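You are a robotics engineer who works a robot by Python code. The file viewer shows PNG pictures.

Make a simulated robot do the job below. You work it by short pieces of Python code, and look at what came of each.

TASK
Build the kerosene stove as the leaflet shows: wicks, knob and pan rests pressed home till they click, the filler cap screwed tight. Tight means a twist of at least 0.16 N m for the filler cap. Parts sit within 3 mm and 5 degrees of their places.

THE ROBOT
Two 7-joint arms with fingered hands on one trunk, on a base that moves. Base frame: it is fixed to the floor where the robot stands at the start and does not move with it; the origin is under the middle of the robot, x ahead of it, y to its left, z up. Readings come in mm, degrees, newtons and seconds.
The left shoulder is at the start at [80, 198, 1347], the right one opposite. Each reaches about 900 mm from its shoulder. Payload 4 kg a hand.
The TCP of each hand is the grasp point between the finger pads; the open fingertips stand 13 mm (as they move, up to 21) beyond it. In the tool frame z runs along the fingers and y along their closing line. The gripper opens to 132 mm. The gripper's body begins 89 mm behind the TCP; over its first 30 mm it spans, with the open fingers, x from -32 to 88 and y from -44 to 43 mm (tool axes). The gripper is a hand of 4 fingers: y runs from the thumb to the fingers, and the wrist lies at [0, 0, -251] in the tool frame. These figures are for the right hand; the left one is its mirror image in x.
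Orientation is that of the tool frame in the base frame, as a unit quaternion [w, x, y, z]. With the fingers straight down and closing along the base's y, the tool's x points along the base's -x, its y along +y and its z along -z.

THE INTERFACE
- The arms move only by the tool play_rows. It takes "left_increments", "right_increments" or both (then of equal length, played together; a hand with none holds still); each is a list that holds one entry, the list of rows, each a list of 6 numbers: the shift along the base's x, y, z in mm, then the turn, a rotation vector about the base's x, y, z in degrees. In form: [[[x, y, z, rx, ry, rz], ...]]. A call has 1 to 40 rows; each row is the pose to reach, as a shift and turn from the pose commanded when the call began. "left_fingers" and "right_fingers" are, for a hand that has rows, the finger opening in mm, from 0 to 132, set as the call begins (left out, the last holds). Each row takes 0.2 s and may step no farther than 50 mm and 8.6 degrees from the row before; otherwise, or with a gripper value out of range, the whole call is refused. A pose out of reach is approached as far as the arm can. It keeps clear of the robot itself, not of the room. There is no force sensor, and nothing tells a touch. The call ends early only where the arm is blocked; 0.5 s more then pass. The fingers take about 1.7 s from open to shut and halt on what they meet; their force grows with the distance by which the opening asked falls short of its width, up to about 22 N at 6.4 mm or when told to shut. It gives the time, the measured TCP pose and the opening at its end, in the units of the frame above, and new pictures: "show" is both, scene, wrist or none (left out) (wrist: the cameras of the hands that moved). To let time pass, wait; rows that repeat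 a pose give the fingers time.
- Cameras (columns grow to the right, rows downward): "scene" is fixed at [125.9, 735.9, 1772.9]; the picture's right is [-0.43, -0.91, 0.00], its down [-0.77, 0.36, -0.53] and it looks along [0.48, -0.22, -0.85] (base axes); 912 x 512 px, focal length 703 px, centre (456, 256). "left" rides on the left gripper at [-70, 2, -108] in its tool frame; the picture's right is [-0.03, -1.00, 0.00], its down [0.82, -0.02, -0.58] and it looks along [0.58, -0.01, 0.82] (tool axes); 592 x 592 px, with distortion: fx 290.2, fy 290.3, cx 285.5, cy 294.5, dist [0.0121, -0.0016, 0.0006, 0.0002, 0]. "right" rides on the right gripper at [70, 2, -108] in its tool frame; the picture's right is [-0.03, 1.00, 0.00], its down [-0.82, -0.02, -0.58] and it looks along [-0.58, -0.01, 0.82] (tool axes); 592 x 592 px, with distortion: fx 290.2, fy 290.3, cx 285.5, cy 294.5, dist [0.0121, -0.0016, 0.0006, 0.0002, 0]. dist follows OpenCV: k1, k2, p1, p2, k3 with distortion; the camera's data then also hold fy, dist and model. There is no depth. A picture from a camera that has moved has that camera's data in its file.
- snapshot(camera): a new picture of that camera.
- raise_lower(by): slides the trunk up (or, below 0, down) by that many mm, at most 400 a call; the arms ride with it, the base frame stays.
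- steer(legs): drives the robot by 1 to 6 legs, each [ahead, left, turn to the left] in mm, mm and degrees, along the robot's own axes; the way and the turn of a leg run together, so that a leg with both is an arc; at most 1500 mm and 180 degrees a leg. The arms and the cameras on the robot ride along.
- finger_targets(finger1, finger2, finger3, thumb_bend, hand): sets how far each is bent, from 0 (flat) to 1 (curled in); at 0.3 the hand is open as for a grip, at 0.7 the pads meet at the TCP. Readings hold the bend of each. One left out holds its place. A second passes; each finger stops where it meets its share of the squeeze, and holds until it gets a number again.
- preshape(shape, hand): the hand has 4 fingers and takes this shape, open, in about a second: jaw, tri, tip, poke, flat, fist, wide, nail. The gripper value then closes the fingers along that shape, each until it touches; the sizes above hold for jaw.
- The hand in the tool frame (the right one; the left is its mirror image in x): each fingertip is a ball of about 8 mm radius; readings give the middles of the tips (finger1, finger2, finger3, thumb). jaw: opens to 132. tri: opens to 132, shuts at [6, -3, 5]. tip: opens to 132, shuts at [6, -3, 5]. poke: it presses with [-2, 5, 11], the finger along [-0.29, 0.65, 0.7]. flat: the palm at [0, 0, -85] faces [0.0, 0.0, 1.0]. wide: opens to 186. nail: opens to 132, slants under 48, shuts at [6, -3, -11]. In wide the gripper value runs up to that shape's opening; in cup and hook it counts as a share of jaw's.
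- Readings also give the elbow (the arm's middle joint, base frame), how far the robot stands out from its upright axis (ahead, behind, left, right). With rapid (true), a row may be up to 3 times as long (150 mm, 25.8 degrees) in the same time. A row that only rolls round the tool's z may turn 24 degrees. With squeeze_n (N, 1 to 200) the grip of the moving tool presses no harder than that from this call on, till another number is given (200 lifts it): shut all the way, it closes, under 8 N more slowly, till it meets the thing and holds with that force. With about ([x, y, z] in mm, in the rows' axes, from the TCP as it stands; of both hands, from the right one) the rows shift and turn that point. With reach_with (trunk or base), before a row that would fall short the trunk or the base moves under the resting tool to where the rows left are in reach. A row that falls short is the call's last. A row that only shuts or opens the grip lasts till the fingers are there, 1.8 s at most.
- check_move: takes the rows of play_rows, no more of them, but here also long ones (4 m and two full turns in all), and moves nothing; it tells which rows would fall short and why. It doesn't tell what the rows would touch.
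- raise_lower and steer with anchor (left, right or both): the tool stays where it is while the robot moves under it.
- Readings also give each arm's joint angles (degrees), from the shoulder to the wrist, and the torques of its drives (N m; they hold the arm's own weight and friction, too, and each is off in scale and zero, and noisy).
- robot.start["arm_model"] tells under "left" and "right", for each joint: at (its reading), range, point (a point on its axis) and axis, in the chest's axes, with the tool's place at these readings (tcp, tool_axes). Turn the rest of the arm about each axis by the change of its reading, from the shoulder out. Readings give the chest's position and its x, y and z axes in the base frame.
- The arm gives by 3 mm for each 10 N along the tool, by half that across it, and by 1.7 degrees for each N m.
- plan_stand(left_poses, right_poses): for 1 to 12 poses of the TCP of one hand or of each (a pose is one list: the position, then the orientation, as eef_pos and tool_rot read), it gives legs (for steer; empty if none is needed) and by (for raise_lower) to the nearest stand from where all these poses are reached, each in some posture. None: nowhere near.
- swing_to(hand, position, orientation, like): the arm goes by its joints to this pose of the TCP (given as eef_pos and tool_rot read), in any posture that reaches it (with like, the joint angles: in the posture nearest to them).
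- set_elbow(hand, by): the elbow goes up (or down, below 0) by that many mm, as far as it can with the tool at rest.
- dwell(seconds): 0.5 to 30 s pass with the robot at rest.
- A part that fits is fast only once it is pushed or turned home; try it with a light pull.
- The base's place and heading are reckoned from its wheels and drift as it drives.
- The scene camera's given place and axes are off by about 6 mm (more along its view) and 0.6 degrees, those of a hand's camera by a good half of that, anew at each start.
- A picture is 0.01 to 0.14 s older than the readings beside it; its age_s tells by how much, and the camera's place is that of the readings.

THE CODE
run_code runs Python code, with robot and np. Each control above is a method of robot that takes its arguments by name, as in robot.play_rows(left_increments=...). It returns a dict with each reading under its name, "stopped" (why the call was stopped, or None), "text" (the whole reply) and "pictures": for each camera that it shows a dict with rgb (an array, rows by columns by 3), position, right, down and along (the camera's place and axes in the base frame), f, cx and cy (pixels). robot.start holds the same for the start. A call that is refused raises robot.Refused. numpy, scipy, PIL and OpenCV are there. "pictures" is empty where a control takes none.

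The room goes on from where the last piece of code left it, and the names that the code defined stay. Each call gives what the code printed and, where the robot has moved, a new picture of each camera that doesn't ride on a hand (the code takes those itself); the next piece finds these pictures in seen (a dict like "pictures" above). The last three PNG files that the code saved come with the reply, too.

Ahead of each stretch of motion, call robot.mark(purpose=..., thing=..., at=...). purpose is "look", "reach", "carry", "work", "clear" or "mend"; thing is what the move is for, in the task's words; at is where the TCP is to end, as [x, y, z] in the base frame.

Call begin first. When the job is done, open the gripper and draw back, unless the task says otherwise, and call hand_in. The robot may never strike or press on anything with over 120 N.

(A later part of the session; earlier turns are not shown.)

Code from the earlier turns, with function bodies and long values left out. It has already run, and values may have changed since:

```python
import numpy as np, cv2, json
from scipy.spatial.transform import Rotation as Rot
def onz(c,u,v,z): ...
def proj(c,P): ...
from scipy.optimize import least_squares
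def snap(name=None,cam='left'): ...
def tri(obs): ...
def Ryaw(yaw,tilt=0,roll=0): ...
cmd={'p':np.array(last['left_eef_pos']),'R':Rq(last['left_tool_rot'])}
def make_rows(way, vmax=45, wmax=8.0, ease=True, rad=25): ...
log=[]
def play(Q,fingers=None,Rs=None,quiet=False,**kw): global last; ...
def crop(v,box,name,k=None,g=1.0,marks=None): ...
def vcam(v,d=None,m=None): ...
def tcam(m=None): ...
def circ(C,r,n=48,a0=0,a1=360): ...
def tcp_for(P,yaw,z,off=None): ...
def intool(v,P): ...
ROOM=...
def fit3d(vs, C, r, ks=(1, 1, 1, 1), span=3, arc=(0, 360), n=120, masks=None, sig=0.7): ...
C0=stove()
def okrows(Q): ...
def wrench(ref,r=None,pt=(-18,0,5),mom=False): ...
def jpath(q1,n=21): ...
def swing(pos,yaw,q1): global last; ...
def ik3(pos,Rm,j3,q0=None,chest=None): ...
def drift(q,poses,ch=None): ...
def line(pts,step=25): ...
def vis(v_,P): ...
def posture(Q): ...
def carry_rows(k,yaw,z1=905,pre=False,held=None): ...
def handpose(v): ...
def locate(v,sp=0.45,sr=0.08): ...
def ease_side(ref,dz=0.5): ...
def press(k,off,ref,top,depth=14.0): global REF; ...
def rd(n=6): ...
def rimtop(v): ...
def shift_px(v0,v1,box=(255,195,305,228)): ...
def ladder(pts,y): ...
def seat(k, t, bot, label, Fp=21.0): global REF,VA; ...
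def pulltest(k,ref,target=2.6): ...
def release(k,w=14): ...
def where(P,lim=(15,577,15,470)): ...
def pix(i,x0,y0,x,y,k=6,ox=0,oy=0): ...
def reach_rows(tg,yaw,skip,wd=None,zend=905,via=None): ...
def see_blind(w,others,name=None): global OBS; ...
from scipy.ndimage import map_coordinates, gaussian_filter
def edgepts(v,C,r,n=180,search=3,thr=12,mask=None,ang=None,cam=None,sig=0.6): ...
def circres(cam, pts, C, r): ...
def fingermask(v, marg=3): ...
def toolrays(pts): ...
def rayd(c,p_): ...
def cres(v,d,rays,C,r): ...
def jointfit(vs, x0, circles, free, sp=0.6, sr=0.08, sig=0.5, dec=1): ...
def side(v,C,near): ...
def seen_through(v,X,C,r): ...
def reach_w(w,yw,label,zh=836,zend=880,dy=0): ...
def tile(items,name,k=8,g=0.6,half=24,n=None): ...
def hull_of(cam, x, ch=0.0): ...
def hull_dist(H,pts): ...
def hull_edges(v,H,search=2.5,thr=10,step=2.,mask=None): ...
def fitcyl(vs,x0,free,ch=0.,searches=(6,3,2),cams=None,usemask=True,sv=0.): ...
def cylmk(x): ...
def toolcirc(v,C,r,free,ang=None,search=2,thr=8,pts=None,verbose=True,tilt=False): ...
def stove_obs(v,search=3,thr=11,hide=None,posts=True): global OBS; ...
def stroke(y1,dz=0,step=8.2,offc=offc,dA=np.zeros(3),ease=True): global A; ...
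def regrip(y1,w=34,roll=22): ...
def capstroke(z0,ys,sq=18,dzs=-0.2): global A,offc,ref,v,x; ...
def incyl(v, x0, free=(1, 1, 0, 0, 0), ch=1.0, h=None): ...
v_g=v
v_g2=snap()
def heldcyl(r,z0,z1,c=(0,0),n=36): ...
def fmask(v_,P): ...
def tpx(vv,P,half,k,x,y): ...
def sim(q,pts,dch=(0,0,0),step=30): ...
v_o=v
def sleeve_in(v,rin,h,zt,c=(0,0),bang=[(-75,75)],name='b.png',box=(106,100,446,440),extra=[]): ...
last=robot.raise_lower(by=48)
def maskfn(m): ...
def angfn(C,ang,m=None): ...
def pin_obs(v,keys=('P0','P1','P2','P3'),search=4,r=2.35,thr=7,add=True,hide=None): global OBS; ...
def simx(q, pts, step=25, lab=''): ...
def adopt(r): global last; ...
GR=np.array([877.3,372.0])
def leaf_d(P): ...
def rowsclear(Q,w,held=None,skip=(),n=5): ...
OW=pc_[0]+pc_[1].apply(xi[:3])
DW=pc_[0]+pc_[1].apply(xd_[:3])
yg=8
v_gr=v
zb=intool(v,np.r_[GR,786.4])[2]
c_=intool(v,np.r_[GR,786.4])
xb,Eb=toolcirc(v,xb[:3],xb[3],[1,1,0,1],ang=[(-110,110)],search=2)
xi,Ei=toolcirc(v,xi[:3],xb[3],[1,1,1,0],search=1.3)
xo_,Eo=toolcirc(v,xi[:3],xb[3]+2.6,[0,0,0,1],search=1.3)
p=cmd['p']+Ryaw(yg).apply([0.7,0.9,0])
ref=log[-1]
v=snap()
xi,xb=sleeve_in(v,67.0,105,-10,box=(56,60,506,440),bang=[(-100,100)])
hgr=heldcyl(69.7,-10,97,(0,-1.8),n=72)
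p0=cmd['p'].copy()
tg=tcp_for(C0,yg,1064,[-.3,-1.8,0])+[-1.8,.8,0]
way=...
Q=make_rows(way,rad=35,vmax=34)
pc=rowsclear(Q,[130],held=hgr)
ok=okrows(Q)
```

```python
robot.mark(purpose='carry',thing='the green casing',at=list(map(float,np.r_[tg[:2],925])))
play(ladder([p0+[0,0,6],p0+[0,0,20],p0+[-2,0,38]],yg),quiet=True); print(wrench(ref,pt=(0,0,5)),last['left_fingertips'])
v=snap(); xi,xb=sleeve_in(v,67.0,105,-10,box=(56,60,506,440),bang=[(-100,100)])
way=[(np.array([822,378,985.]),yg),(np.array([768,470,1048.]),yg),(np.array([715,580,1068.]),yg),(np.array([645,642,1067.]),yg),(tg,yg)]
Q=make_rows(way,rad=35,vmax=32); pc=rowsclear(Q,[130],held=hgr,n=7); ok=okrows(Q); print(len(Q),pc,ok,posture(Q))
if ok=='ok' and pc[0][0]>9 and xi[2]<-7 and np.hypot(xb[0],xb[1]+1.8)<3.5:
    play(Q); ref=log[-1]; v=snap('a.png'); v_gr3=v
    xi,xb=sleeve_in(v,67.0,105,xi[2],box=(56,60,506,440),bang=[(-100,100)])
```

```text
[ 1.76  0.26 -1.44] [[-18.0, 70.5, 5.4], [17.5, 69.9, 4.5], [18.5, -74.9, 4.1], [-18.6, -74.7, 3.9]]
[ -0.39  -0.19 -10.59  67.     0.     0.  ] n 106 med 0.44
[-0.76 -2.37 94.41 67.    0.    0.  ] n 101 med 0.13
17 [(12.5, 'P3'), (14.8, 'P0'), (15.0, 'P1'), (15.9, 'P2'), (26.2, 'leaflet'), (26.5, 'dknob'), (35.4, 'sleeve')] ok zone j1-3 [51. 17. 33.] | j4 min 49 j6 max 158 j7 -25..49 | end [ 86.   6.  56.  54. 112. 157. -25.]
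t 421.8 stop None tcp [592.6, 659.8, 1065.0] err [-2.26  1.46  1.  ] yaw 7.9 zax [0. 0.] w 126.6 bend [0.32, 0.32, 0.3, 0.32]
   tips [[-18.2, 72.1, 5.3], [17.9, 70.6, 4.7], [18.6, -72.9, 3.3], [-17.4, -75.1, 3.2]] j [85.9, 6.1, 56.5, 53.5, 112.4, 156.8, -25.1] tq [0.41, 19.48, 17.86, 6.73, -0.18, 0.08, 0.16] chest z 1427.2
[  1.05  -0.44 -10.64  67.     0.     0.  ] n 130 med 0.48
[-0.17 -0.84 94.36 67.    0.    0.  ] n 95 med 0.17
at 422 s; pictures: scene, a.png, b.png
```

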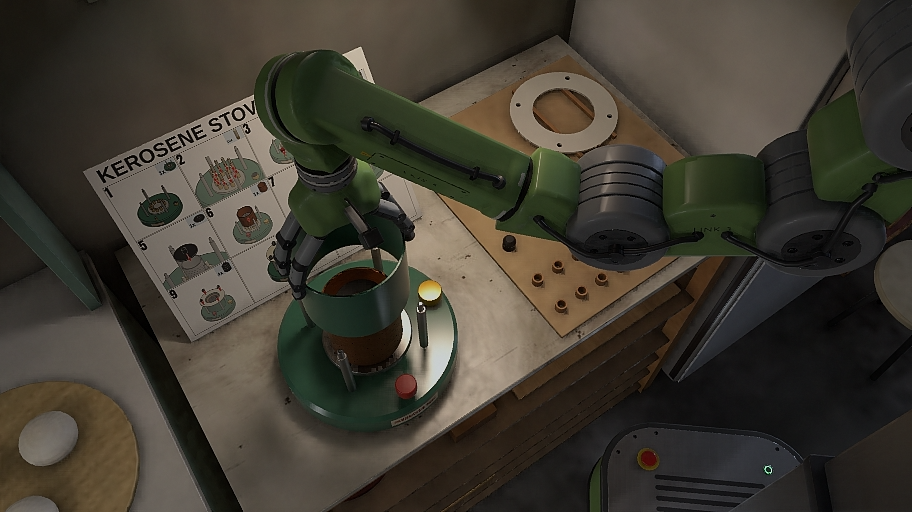

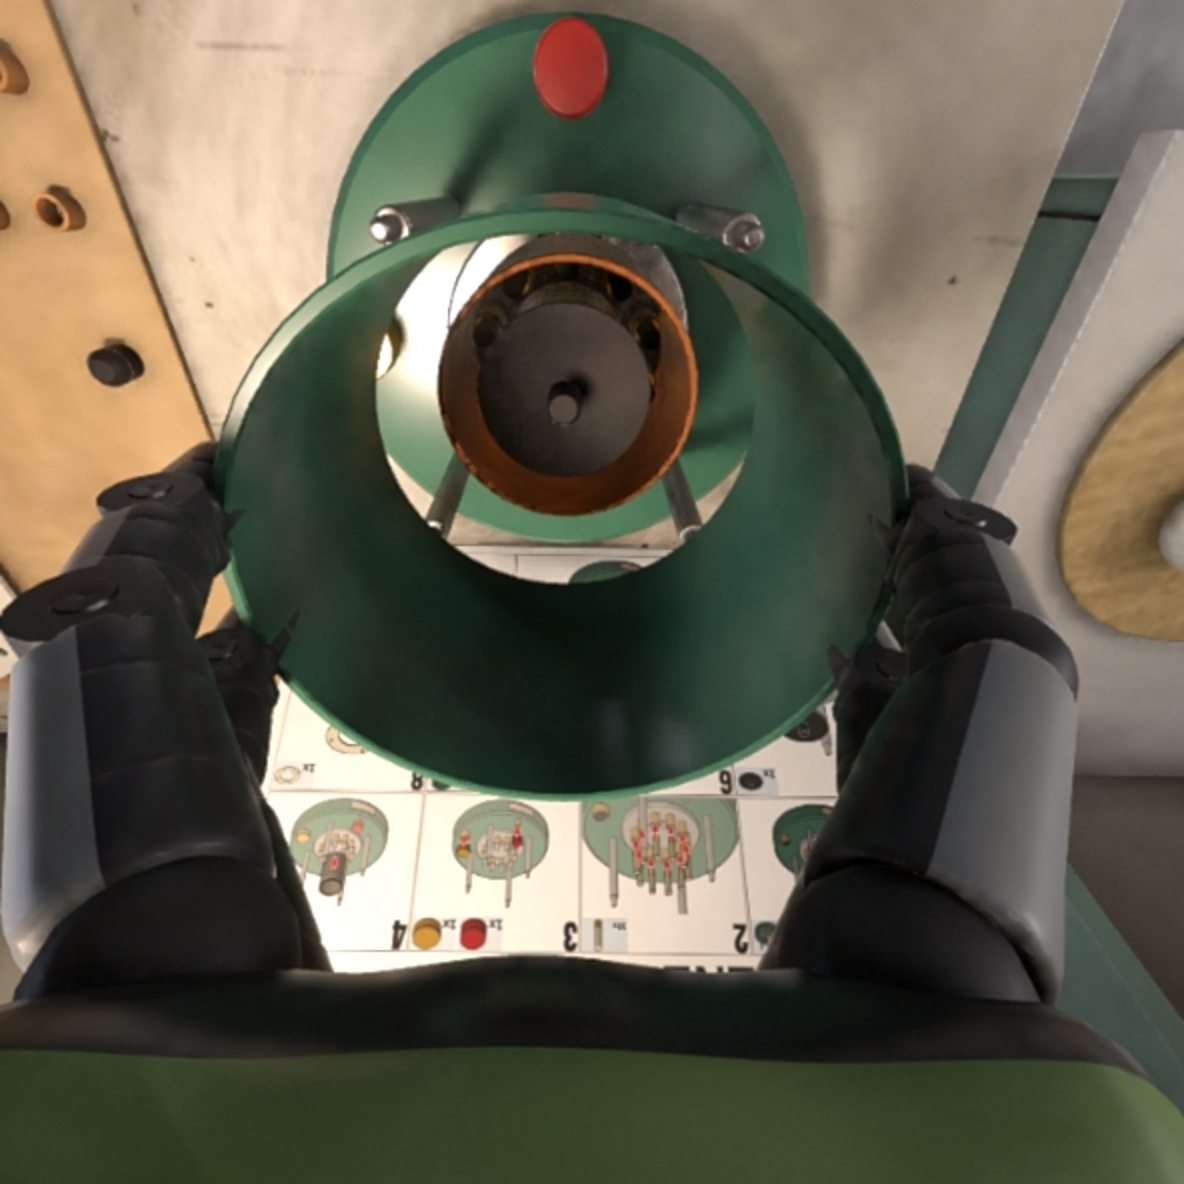

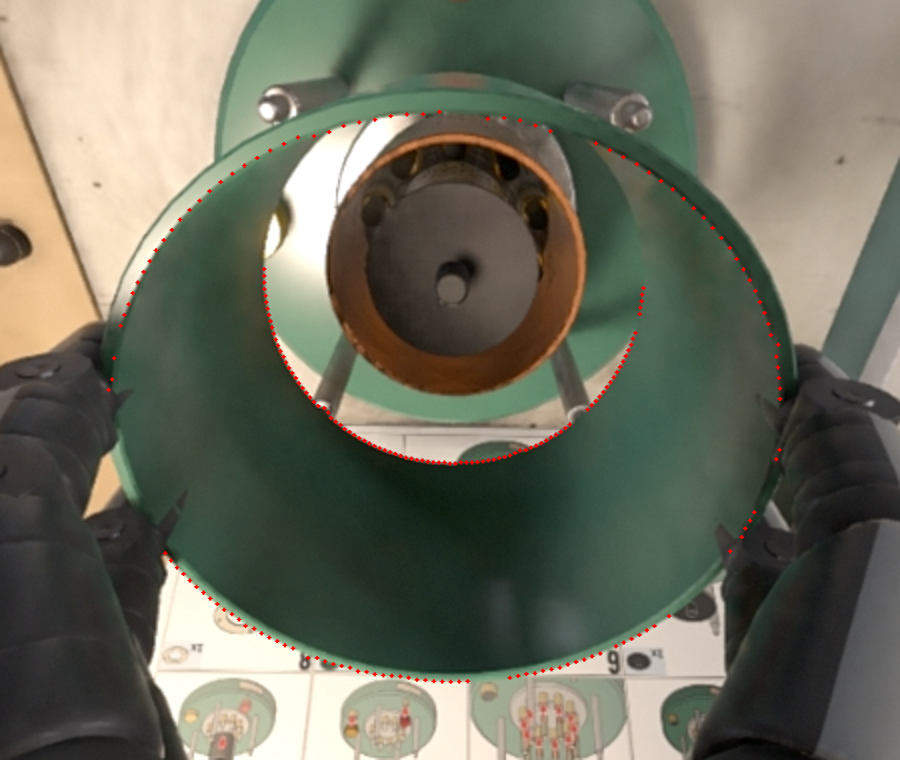

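```python
def stove_fix(v,keys=('P1','P2'),verbose=True):
    out,mk=pin_obs(v,keys,search=5); locate(v,sp=1.5); ct=intool(v,np.r_[C0[:2],837])
    xd_,E=toolcirc(v,intool(v,DW),35.7,[1,1,0,0],search=2.5,verbose=False); xo_,E2=toolcirc(v,intool(v,OW),53.2,[1,1,0,0],search=1.6,verbose=False)
    print('centre by pins',ct,'disc resid',(xd_[:3]-intool(v,DW)).round(2),'orange resid',(xo_[:3]-intool(v,OW)).round(2)); return ct,mk+[E,E2]
ct,mk=stove_fix(v)
p=cmd['p']+Ryaw(yg).apply([ct[0]-xb[0],ct[1]-xb[1],0]); print(p-cmd['p'])
Q=make_rows([(np.r_[p[:2],1055],yg),(np.r_[p[:2],940],yg)],vmax=24,rad=4); play(Q,quiet=True); print(last['left_eef_pos'],wrench(ref,pt=(0,0,94))); ref=log[-1]
v=snap('a.png'); v_gr4=v; ct,mk=stove_fix(v)
xi,xb=sleeve_in(v,67.0,105,-10.6,box=(16,60,566,440),bang=[(-100,100)],extra=mk)
```

```text
locate [-0.54 -1.1   0.11 -0.01  0.   -0.01] [('P1', [-0.0, 0.2]), ('P2', [-0.1, -0.3])] pose-cmd [-0.8   0.69  1.07]
centre by pins [  2.05  -0.1  228.07] disc resid [ 0.08 -0.32  0.  ] orange resid [ 0.14 -0.73  0.  ]
[ 2.3  -0.43  0.  ]
[594.9, 659.2, 939.5] [ 0.68 -0.49  0.59]
locate [-1.38 -1.66 -0.58 -0.01 -0.    0.04] [('P1', [-0.0, -0.3]), ('P2', [-0.0, 0.2])] pose-cmd [-0.98 -0.4  -0.68]
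centre by pins [  0.29  -1.85 102.32] disc resid [ 0.21 -0.04  0.  ] orange resid [ 0.49 -0.2   0.  ]
[  0.99  -0.65 -10.75  67.     0.     0.  ] n 123 med 0.47
[ 2.38 -1.58 94.25 67.    0.    0.  ] n 8 med 0.49
at 424 s; pictures: scene, a.png, b.png
```

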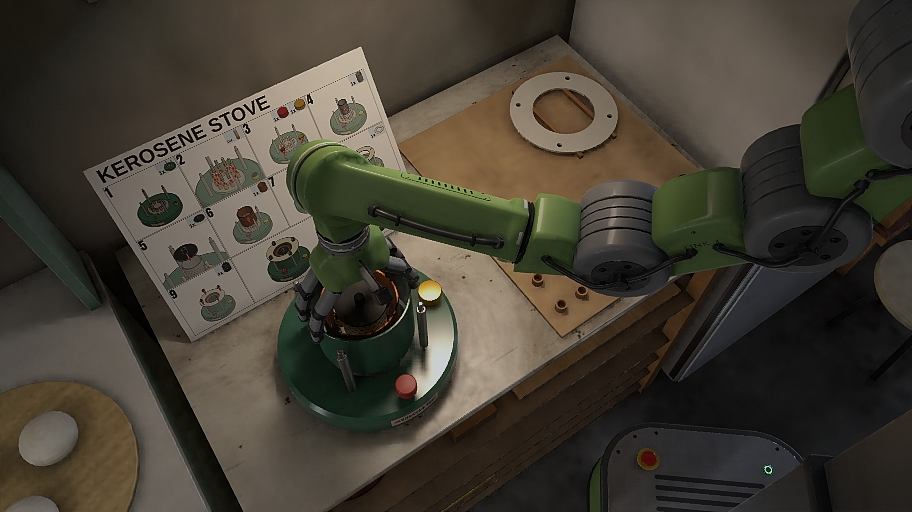

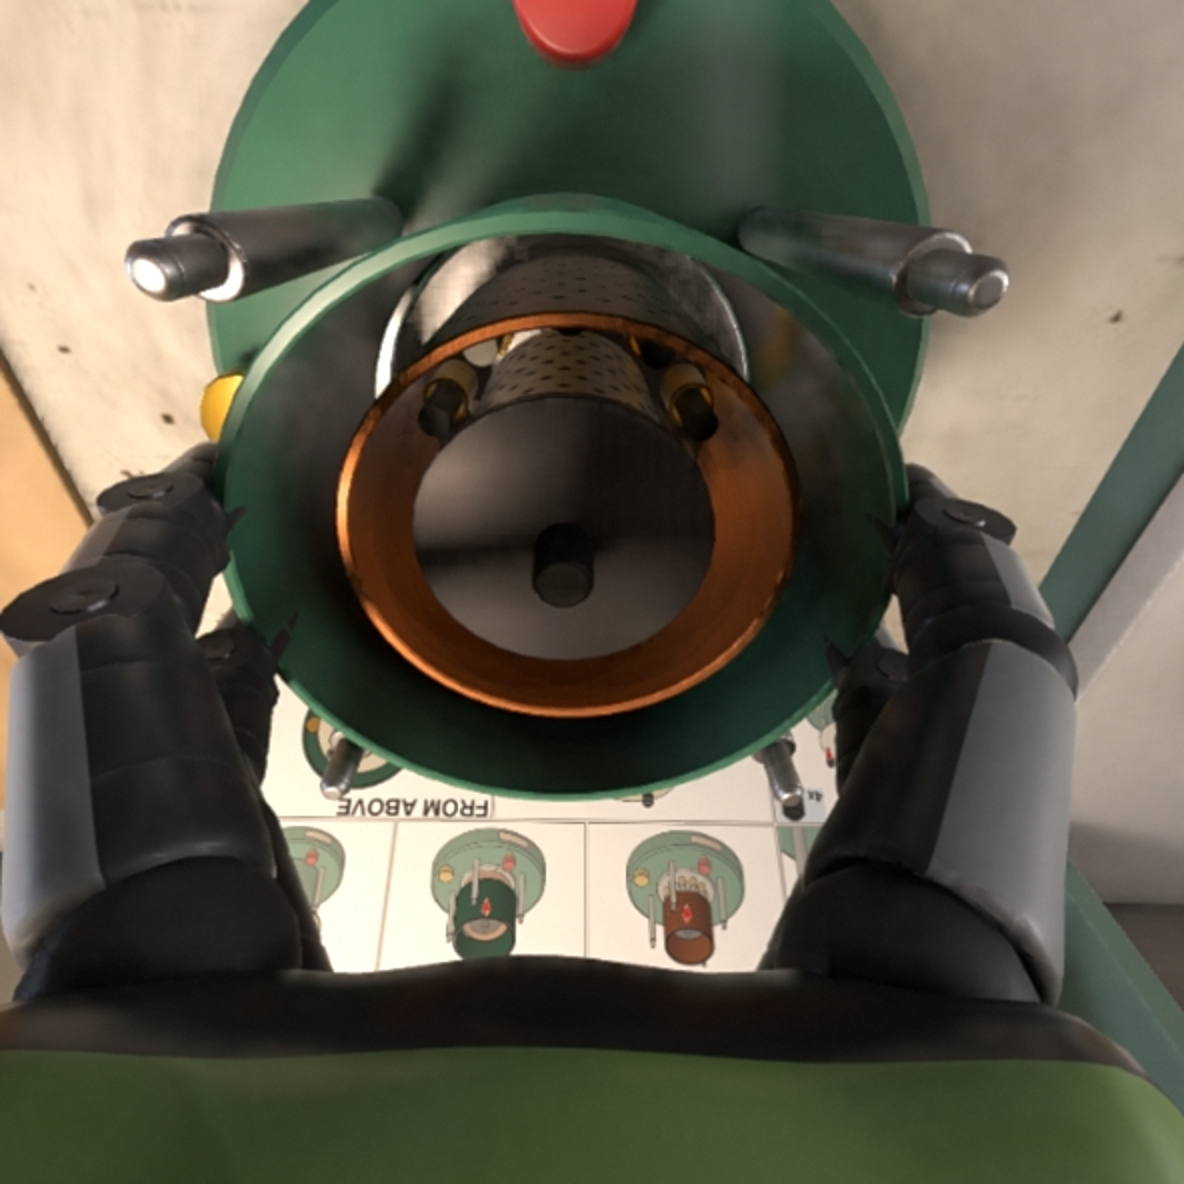

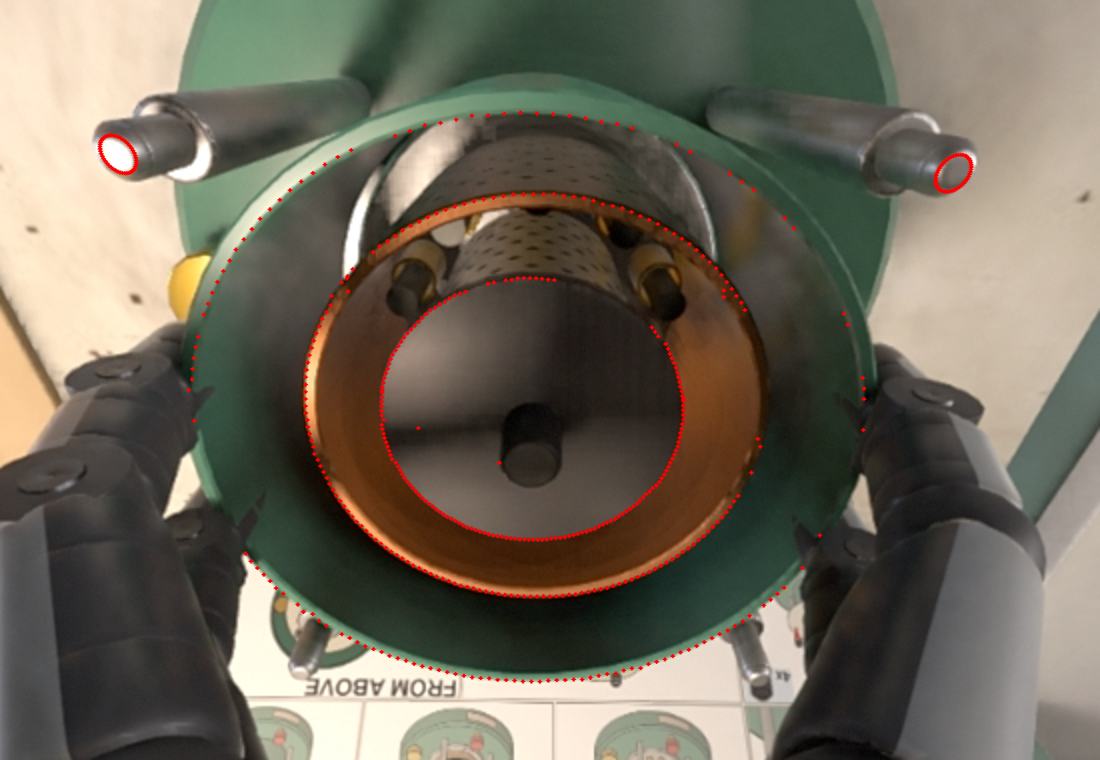

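```python
p=cmd['p']+Ryaw(yg).apply([0.5,-0.7,0])
for i,dz in enumerate([-10.5,-14,-16,-17.5,-19]):
    play(ladder(([p+[0,0,-4]] if i==0 else [])+[p+[0,0,dz]],yg),quiet=True); W=wrench(ref,pt=(0,0,94))
    print(dz,last['left_eef_pos'],W)
    if W[2]>3.3 or np.hypot(W[0],W[1])>3: break
v=snap('a.png'); v_gr5=v; ct,mk=stove_fix(v)
xi,Ei=toolcirc(v,[0.5,-.6,-10.7],67,[1,1,1,0],search=1.4,ang=[(100,260)])
```

```text
-10.5 [595.2, 659.3, 929.4] [-0.45  0.84 -1.09]
-14 [595.7, 659.4, 924.6] [-0.05  0.53 -0.93]
-16 [595.7, 661.0, 923.7] [0.31 0.26 1.99]
-17.5 [595.7, 661.0, 923.5] [ 0.96 -0.06  7.5 ]
locate [-0.81 -1.87 -0.07 -0.01 -0.    0.12] [('P1', [-0.0, -0.6]), ('P2', [-0.0, 0.6])] pose-cmd [-1.21  0.05  1.03]
centre by pins [-0.27 -0.1  86.53] disc resid [ 0.32 -0.14  0.  ] orange resid [ 0.57 -0.31  0.  ]
[  0.55   0.09 -10.3   67.     0.     0.  ] n 53 med 0.13
at 427 s; pictures: scene, a.png
```

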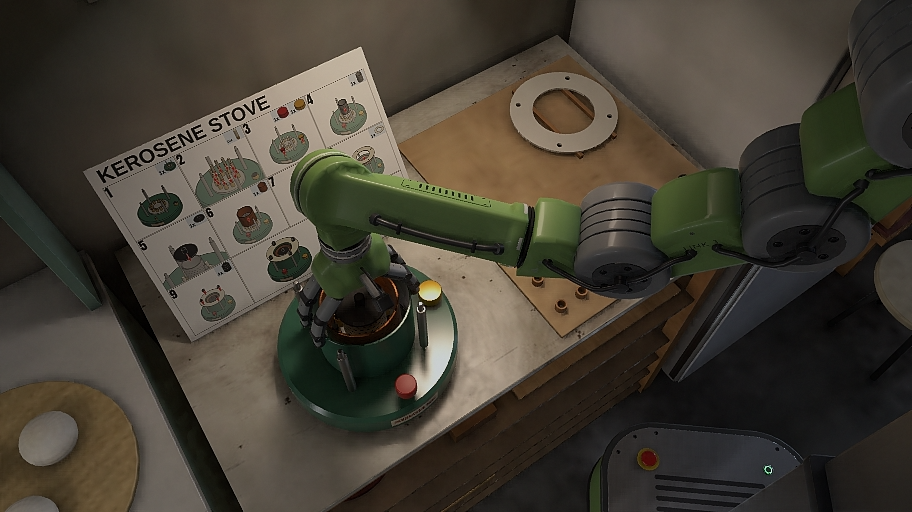

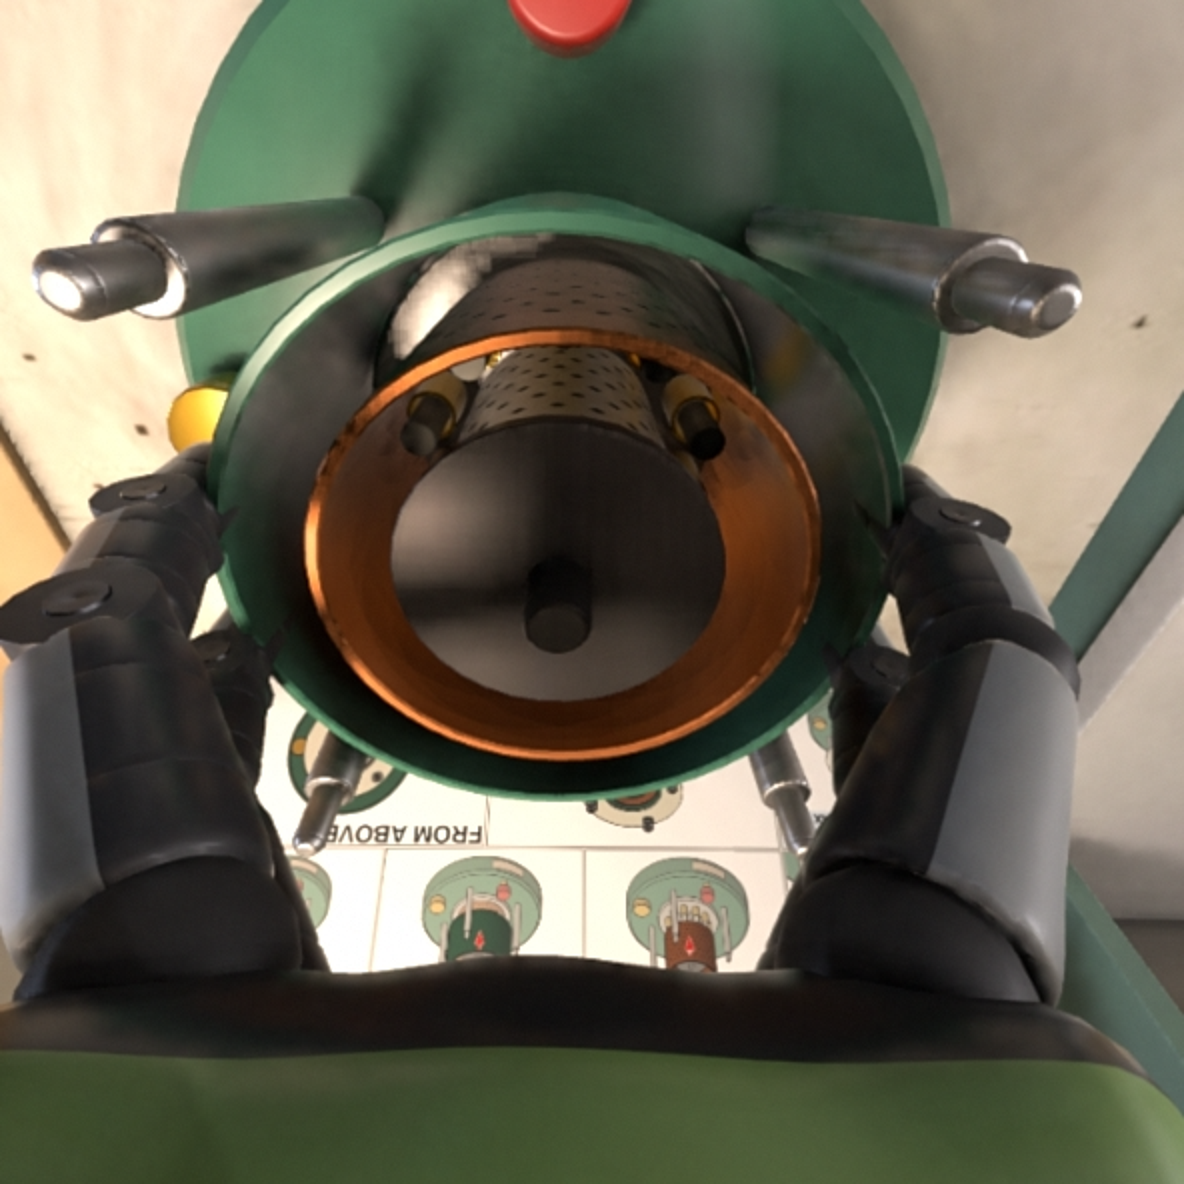

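```python
robot.mark(purpose='clear',thing='the green casing',at=list(map(float,cmd['p']+[0,0,55])))
play(ladder([cmd['p']+[0,0,2.3]],yg),quiet=True)
play(ladder([cmd['p']],yg),fingers=152,quiet=True); v=snap(); v_gr6=v; ct,mk=stove_fix(v)
xi,Ei=toolcirc(v,[0.5,-.2,-10.],67,[1,1,1,0],search=1.4,ang=[(100,260)])
ROOM['sleeve']=(C0,69.7,934.5)
# hole picks (pixels in the 2x pictures)
h=lambda x,y:np.array([x/2-.25,y/2-.25])
H={'a':[(v_g,h(507,659)),(v_g2,None)],}
A_=tri([(vcam(v_o),h(456,647)),(vcam(v_gr),h(42,87))]); print('near-left',A_)
B_=tri([(vcam(v_o),h(479,795)),(vcam(v_gr),h(199,472)),(vcam(v_g),h(738,801))]); print('far-left',B_)
C_=tri([(vcam(v_o),h(285,795)),(vcam(v_g),h(534,809))]); print('far-right',C_)
for zz in (797,800,803): print(zz,[onz(vcam(vv),*px,zz).round(1) for vv,px in [(v_o,h(456,647)),(v_o,h(479,795)),(v_g,h(534,809)),(v_g,h(507,659))]])
```

```text
locate [-1.2  -1.38 -0.68  0.   -0.   -0.03] [('P1', [-0.0, 0.2]), ('P2', [-0.0, -0.2])] pose-cmd [-1.41 -0.19 -1.73]
centre by pins [ 0.19 -0.79 86.07] disc resid [-0.25 -0.14  0.  ] orange resid [ 0.08 -0.44  0.  ]
[  0.26   0.04 -10.17  67.     0.     0.  ] n 55 med 0.12
near-left (array([810.38, 208.2 , 798.5 ]), [0.68, 0.68])
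far-left (array([928.3 , 229.57, 798.97]), [0.37, 0.42, 0.11])
far-right (array([951.4 , 110.5 , 796.82]), [0.05, 0.05])
797 [array([811.1, 208.6, 797. ]), array([930.8, 229.8, 797. ]), array([951.2, 110.5, 797. ]), array([832.3,  89.6, 797. ])]
800 [array([808.4, 208.9, 800. ]), array([926.5, 229.9, 800. ]), array([946.8, 110.4, 800. ]), array([829.6,  89.8, 800. ])]
803 [array([805.7, 209.2, 803. ]), array([922.2, 229.9, 803. ]), array([942.4, 110.2, 803. ]), array([826.9,  90. , 803. ])]
at 428 s; pictures: scene
```

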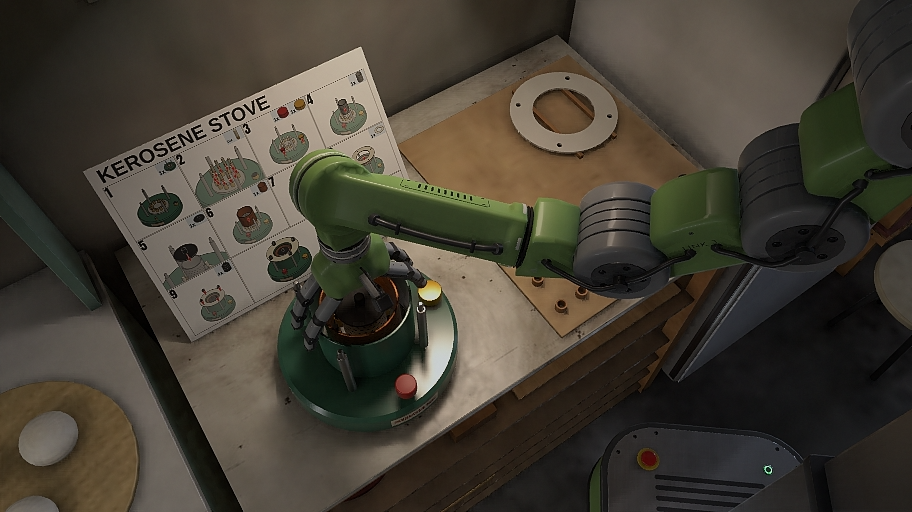

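```python
RC=np.array([879.4,159.6,798.5])
vs=[v_g,v_g2,v_o,v_gr]
xin,s_=fit3d(vs,RC,55,masks=fmask,span=1.5); print(xin,s_)
xout,s_=fit3d(vs,RC,100,masks=fmask,span=1.5); print(xout,s_)
mkf=lambda vv:[proj(vcam(vv),circ(xin[:3],xin[3],40)),proj(vcam(vv),circ(xout[:3],xout[3],60))]
crop(v_g2,(210,300,430,480),'a.png',g=1,marks=mkf(v_g2)); crop(v_gr,(0,0,200,300),'b.png',g=.8,marks=mkf(v_gr)); crop(seen['scene'],(495,55,635,170),'c.png',g=.7)
```

```text
[879.54 159.31 798.93  57.49] 48.59363279861631
[879.88 159.43 798.33 100.41] 30.01417891600892
at 428 s; pictures: a.png, b.png, c.png
```

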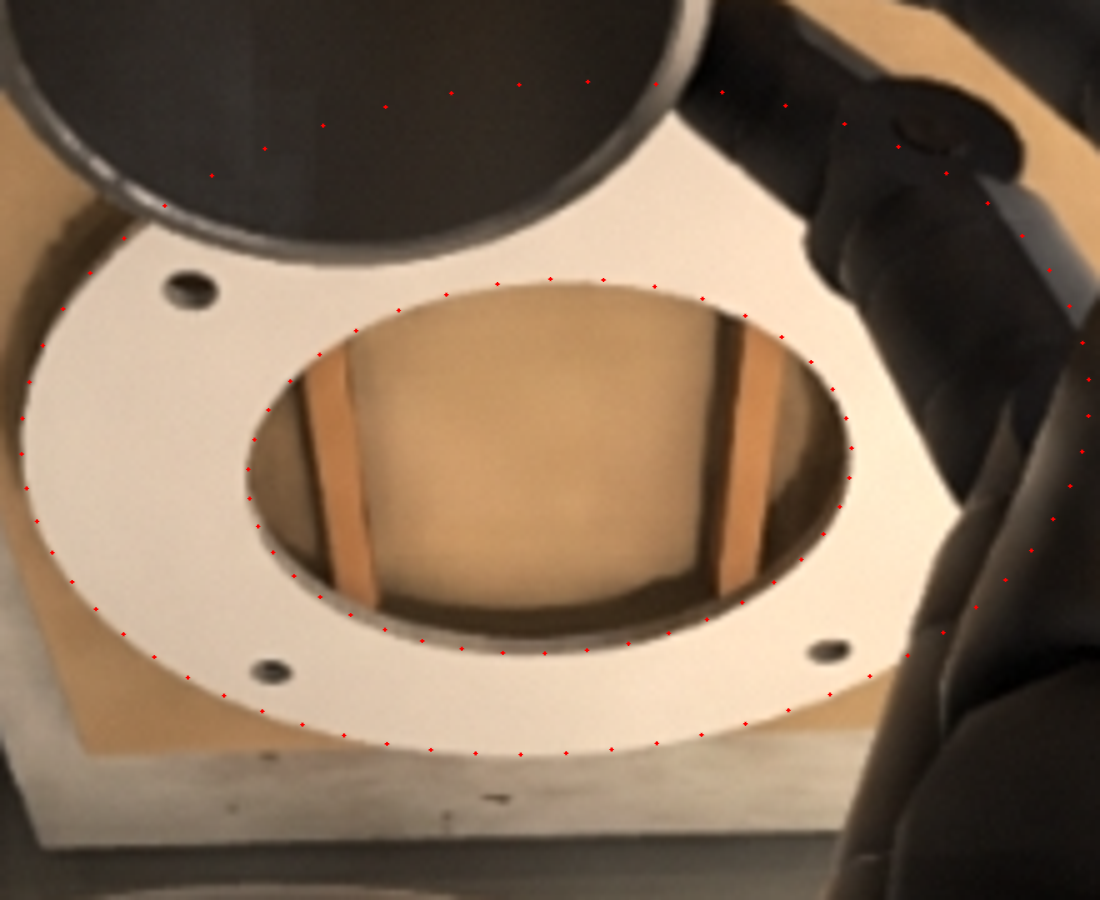

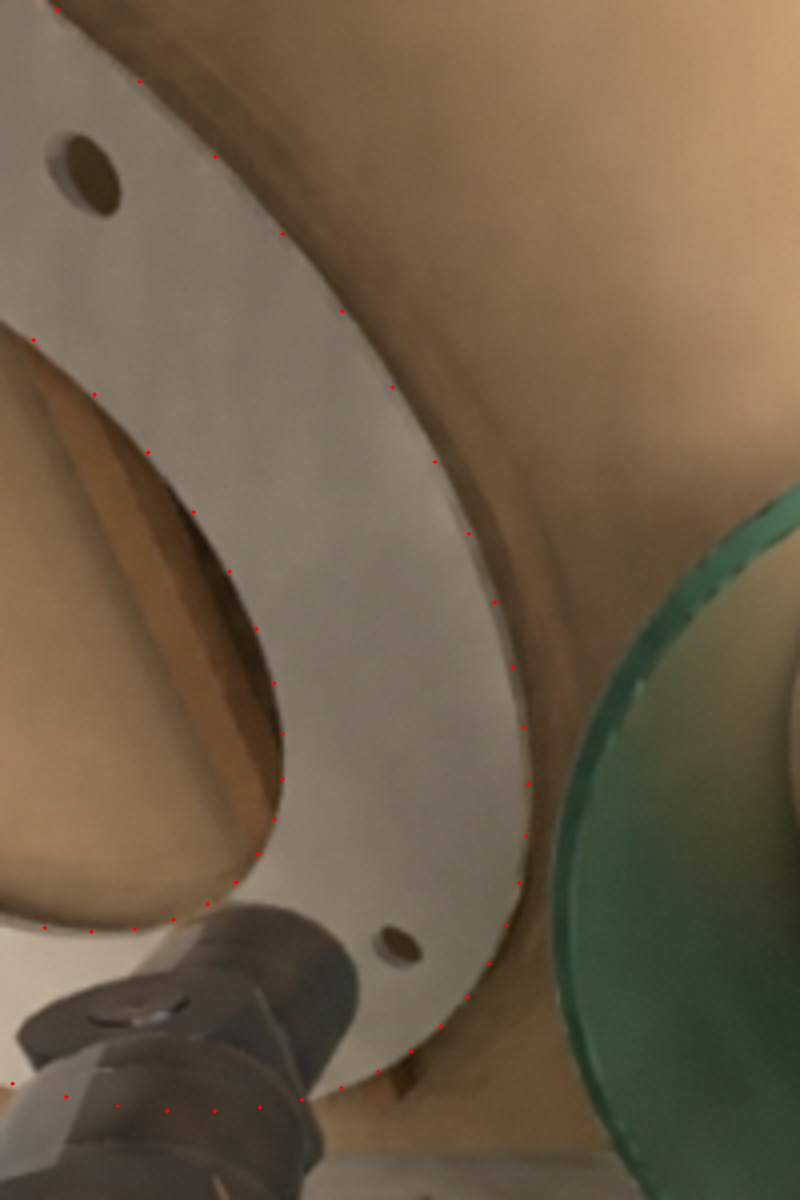

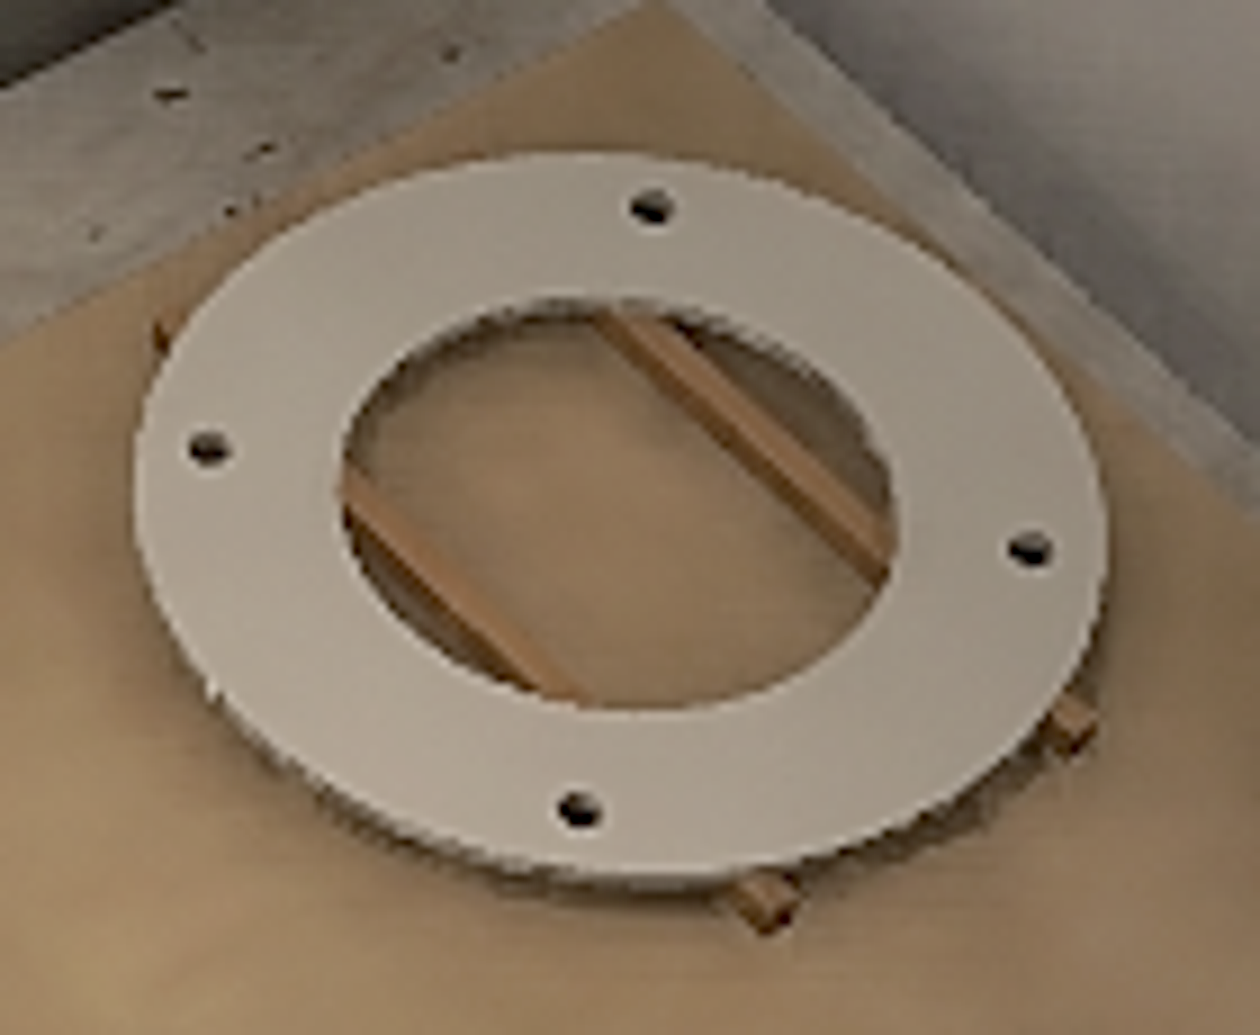

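```python
RC=np.array([879.6,159.4,798.6]); yr=-79.8; RT=np.array([0,-78.6,0]); tg=tcp_for(RC,yr,835,RT)+[0.5,0,0]; p0=cmd['p'].copy(); print(tg)
play(ladder([p0+[0,0,12],p0+[0,0,36],p0+[0,0,53]],yg),quiet=True); v=snap(); v_gr7=v
way=[(np.array([625,570,980.]),0),(np.array([740,330,920.]),-45),(np.r_[tg[:2],868],yr),(tg,yr)]
Q=make_rows(way,rad=30); pc=rowsclear(Q,[150,100,60]); ok=okrows(Q); print(len(Q),pc,ok,posture(np.vstack([Q,np.r_[tg[:2],803,yr]])))
robot.mark(purpose='reach',thing='the top ring',at=list(map(float,np.r_[tg[:2],803])))
if ok=='ok' and pc[0][0]>5:
    play(Q,fingers=60); v=snap('a.png'); v_r=v
```

```text
[802.74 145.48 835.  ]
15 [(2.8, 'P3'), (20.2, 'sleeve'), (21.5, 'dknob'), (24.8, 'P0'), (33.0, 'P2')] ok zone j1-3 [50. -7. 40.] | j4 min 38 j6 max 142 j7 -11..-1 | end [ 16.  30.   7.  38. 154.  89.  -1.]
at 429 s; pictures: scene
```

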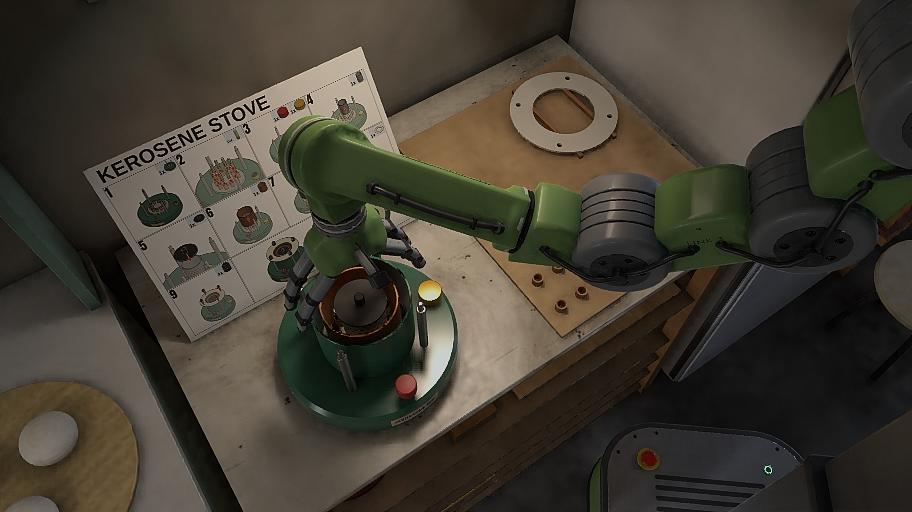

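```python
way=[(np.array([640,510,984.]),-8),(np.array([745,310,920.]),-48),(np.r_[tg[:2],868],yr),(tg,yr)]
Q=make_rows(way,rad=30); pc=rowsclear(Q,[150,100,60]); ok=okrows(Q); print(len(Q),pc,ok,posture(np.vstack([Q,np.r_[tg[:2],803,yr]])))
if ok=='ok' and pc[0][0]>7:
    play(Q,fingers=60); v=snap('a.png'); v_r=v
```

```text
15 [(14.7, 'P3'), (22.9, 'dknob'), (25.1, 'P0'), (30.3, 'sleeve'), (33.0, 'P2')] ok zone j1-3 [50. -9. 42.] | j4 min 38 j6 max 145 j7 -13..-1 | end [ 16.  30.   6.  38. 154.  89.  -1.]
t 433.5 stop None tcp [801.6, 147.1, 833.5] err [-1.14  1.62 -1.5 ] yaw -79.7 zax [0.23 0.1 ] w 60.0 bend [0.52, 0.52, 0.52, 0.51]
   tips [[-18.2, 38.8, 4.9], [18.0, 37.8, 5.0], [17.2, -38.3, 5.2], [-18.1, -38.1, 4.8]] j [16.1, 22.9, 13.8, 46.2, 149.4, 99.3, -5.7] tq [0.1, 19.75, 14.35, 6.25, -0.03, 0.0, 0.14] chest z 1430.3
at 434 s; pictures: scene, a.png
```

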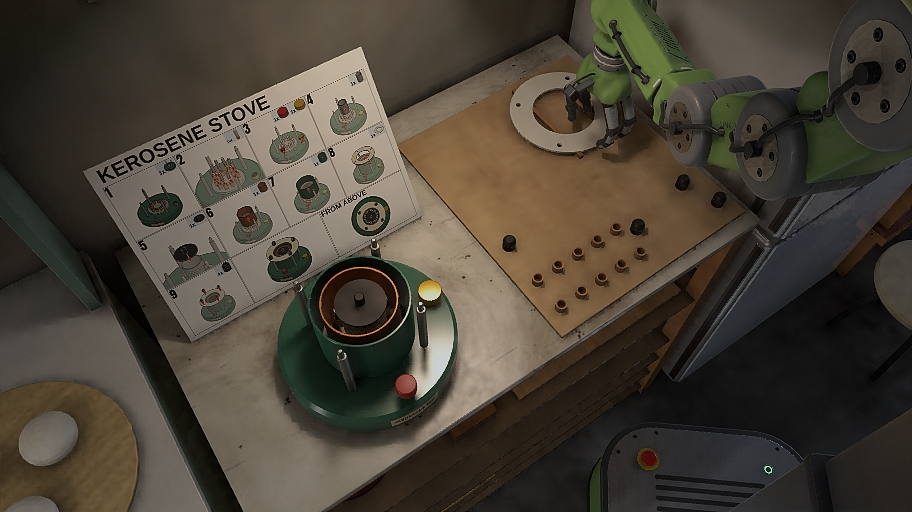

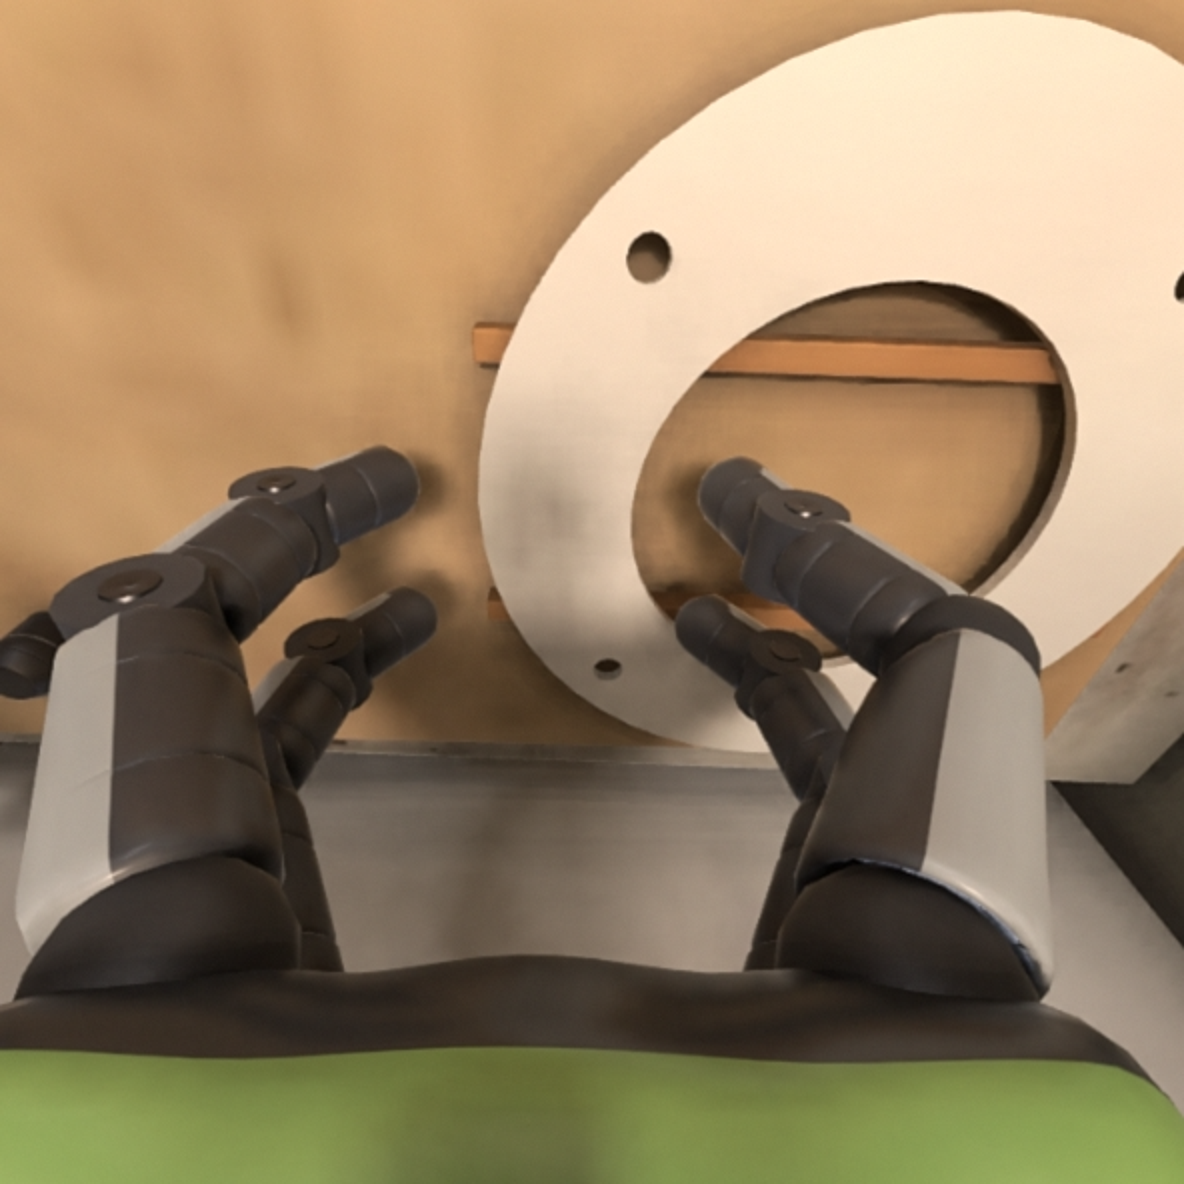

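```python
def ringR(x): return Rot.from_euler('xy',x[4:6],degrees=True)*Rot.from_euler('z',x[3],degrees=True)
def ringpts(x,P): return x[:3]+ringR(x).apply(P)
def edge_along(v,P,search,thr=10,mask=None,sign=0):
    if 'sm' not in v: v['sm']=[gaussian_filter(v['rgb'][...,c].astype(float),.6) for c in range(3)]
    T=np.roll(P,-1,0)-np.roll(P,1,0); N=np.c_[T[:,1],-T[:,0]]; N/=np.linalg.norm(N,axis=1)[:,None]+1e-9
    if ((P-P.mean(0))*N).sum(1).mean()<0: N=-N
    s=np.arange(-search-1,search+1.01,.25); out=[]
    for p_,n_ in zip(P,N):
        if not(4<p_[0]<587 and 4<p_[1]<587) or (mask is not None and mask[int(p_[1]),int(p_[0])]): continue
        q=p_+s[:,None]*n_; I=np.array([map_coordinates(c,[q[:,1],q[:,0]],order=1) for c in v['sm']]); dI=I[:,4:]-I[:,:-4]
        g=np.linalg.norm(dI,axis=0) if sign==0 else sign*dI.sum(0)/1.7; ss=s[2:-2]; j=g[1:-1].argmax()+1
        if g[j]<thr or j<=1 or j>=len(g)-2: continue
        lo,hi=max(j-3,0),min(j+4,len(g)); wv=np.clip(g[lo:hi]-.6*g[j],0,None); out.append(p_+n_*(wv@ss[lo:hi])/wv.sum())
    return np.array(out).reshape(-1,2)
RG=dict(ro=100.4,ri=57.5,rh=5.0,rp=85.0)
def ringfit(v,x0,free=(1,1,1,1,1,1,0,0,0,0),searches=(4,2,1.3),hide=None,use=(1,1,1),name='b.png',sign=True):
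    x=np.r_[x0[:6],RG['ro'],RG['ri'],RG['rh'],RG['rp']].astype(float); free=np.array(free,bool); m=fingermask(v,3); tc=tcam()
    if hide is not None: m=m|hide
    def circs(x): return [(np.zeros(3),x[6]),(np.zeros(3),x[7])]+[(x[9]*np.array([np.cos(a),np.sin(a),0]),x[8]) for a in np.radians([45,135])]
    for se in searches:
        Es=[]
        for i,(c,r) in enumerate(circs(x)):
            X=ringpts(x,circ(c,r,240 if i<2 else 40)); P=proj(tc,X); P[(X-tc['position'])@tc['along']<20]=-50
            Es.append(edge_along(v,P,se,mask=m,sign=0 if not sign else (-1 if i==0 else 1)) if use[min(i,2)] else np.zeros((0,2)))
        RY=[toolrays(E) for E in Es]
        def f(y,det=False):
            z=x.copy(); z[free]=y; Ri=ringR(z).inv(); out=[]
            for (c,r),(o,D) in zip(circs(z),RY):
                if not len(D): out.append(np.zeros(0)); continue
                o_=Ri.apply(o-z[:3]); D_=Ri.apply(D); s=-o_[2]/D_[:,2]; X=o_+D_*s[:,None]; e=X[:,:2]-c[:2]; n=np.linalg.norm(e,axis=1); u_=np.c_[e/n[:,None],0*n]
                mm=np.cross(np.c_[-u_[:,1],u_[:,0],0*n],D_); mm/=np.linalg.norm(mm,axis=1)[:,None]; out.append((n-r)*np.abs((u_*mm).sum(1))*290/s)
            return out if det else np.concatenate(out)
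        r_=least_squares(f,x[free],loss='soft_l1',f_scale=.3); x[free]=r_.x
    print(x.round(2),'n',[len(E) for E in Es],'med',[round(float(np.median(np.abs(e))),2) for e in f(r_.x,True) if len(e)])
    if name: crop(v,(200,0,592,400),name,g=1.2,marks=[E for E in Es if len(E)])
    return x
c_=intool(v,RC); print(c_)
xr=ringfit(v,np.r_[c_,0,0,0],free=(1,1,1,1,0,0,0,0,0,0))
xr=ringfit(v,xr,free=(1,1,1,1,0,0,1,1,1,0),searches=(1.5,1.2))
xr2=ringfit(v,xr,free=(1,1,1,1,1,1,1,1,1,0),searches=(1.5,1.2))
```

```text
[  0.94 -77.11  35.57]
[  1.15 -77.74  35.6    0.16   0.     0.   100.4   57.5    5.    85.  ] n [118, 163, 37, 40] med [0.33, 0.32, 0.38, 0.4]
[  1.36 -77.55  35.39   0.32   0.     0.    99.95  57.8    4.77  85.  ] n [147, 164, 37, 40] med [0.15, 0.1, 0.07, 0.1]
[  1.34 -77.51  35.26   0.32  -0.11  -0.19  99.9   57.81   4.77  85.  ] n [147, 164, 37, 40] med [0.1, 0.08, 0.08, 0.1]
at 434 s; pictures: b.png
```

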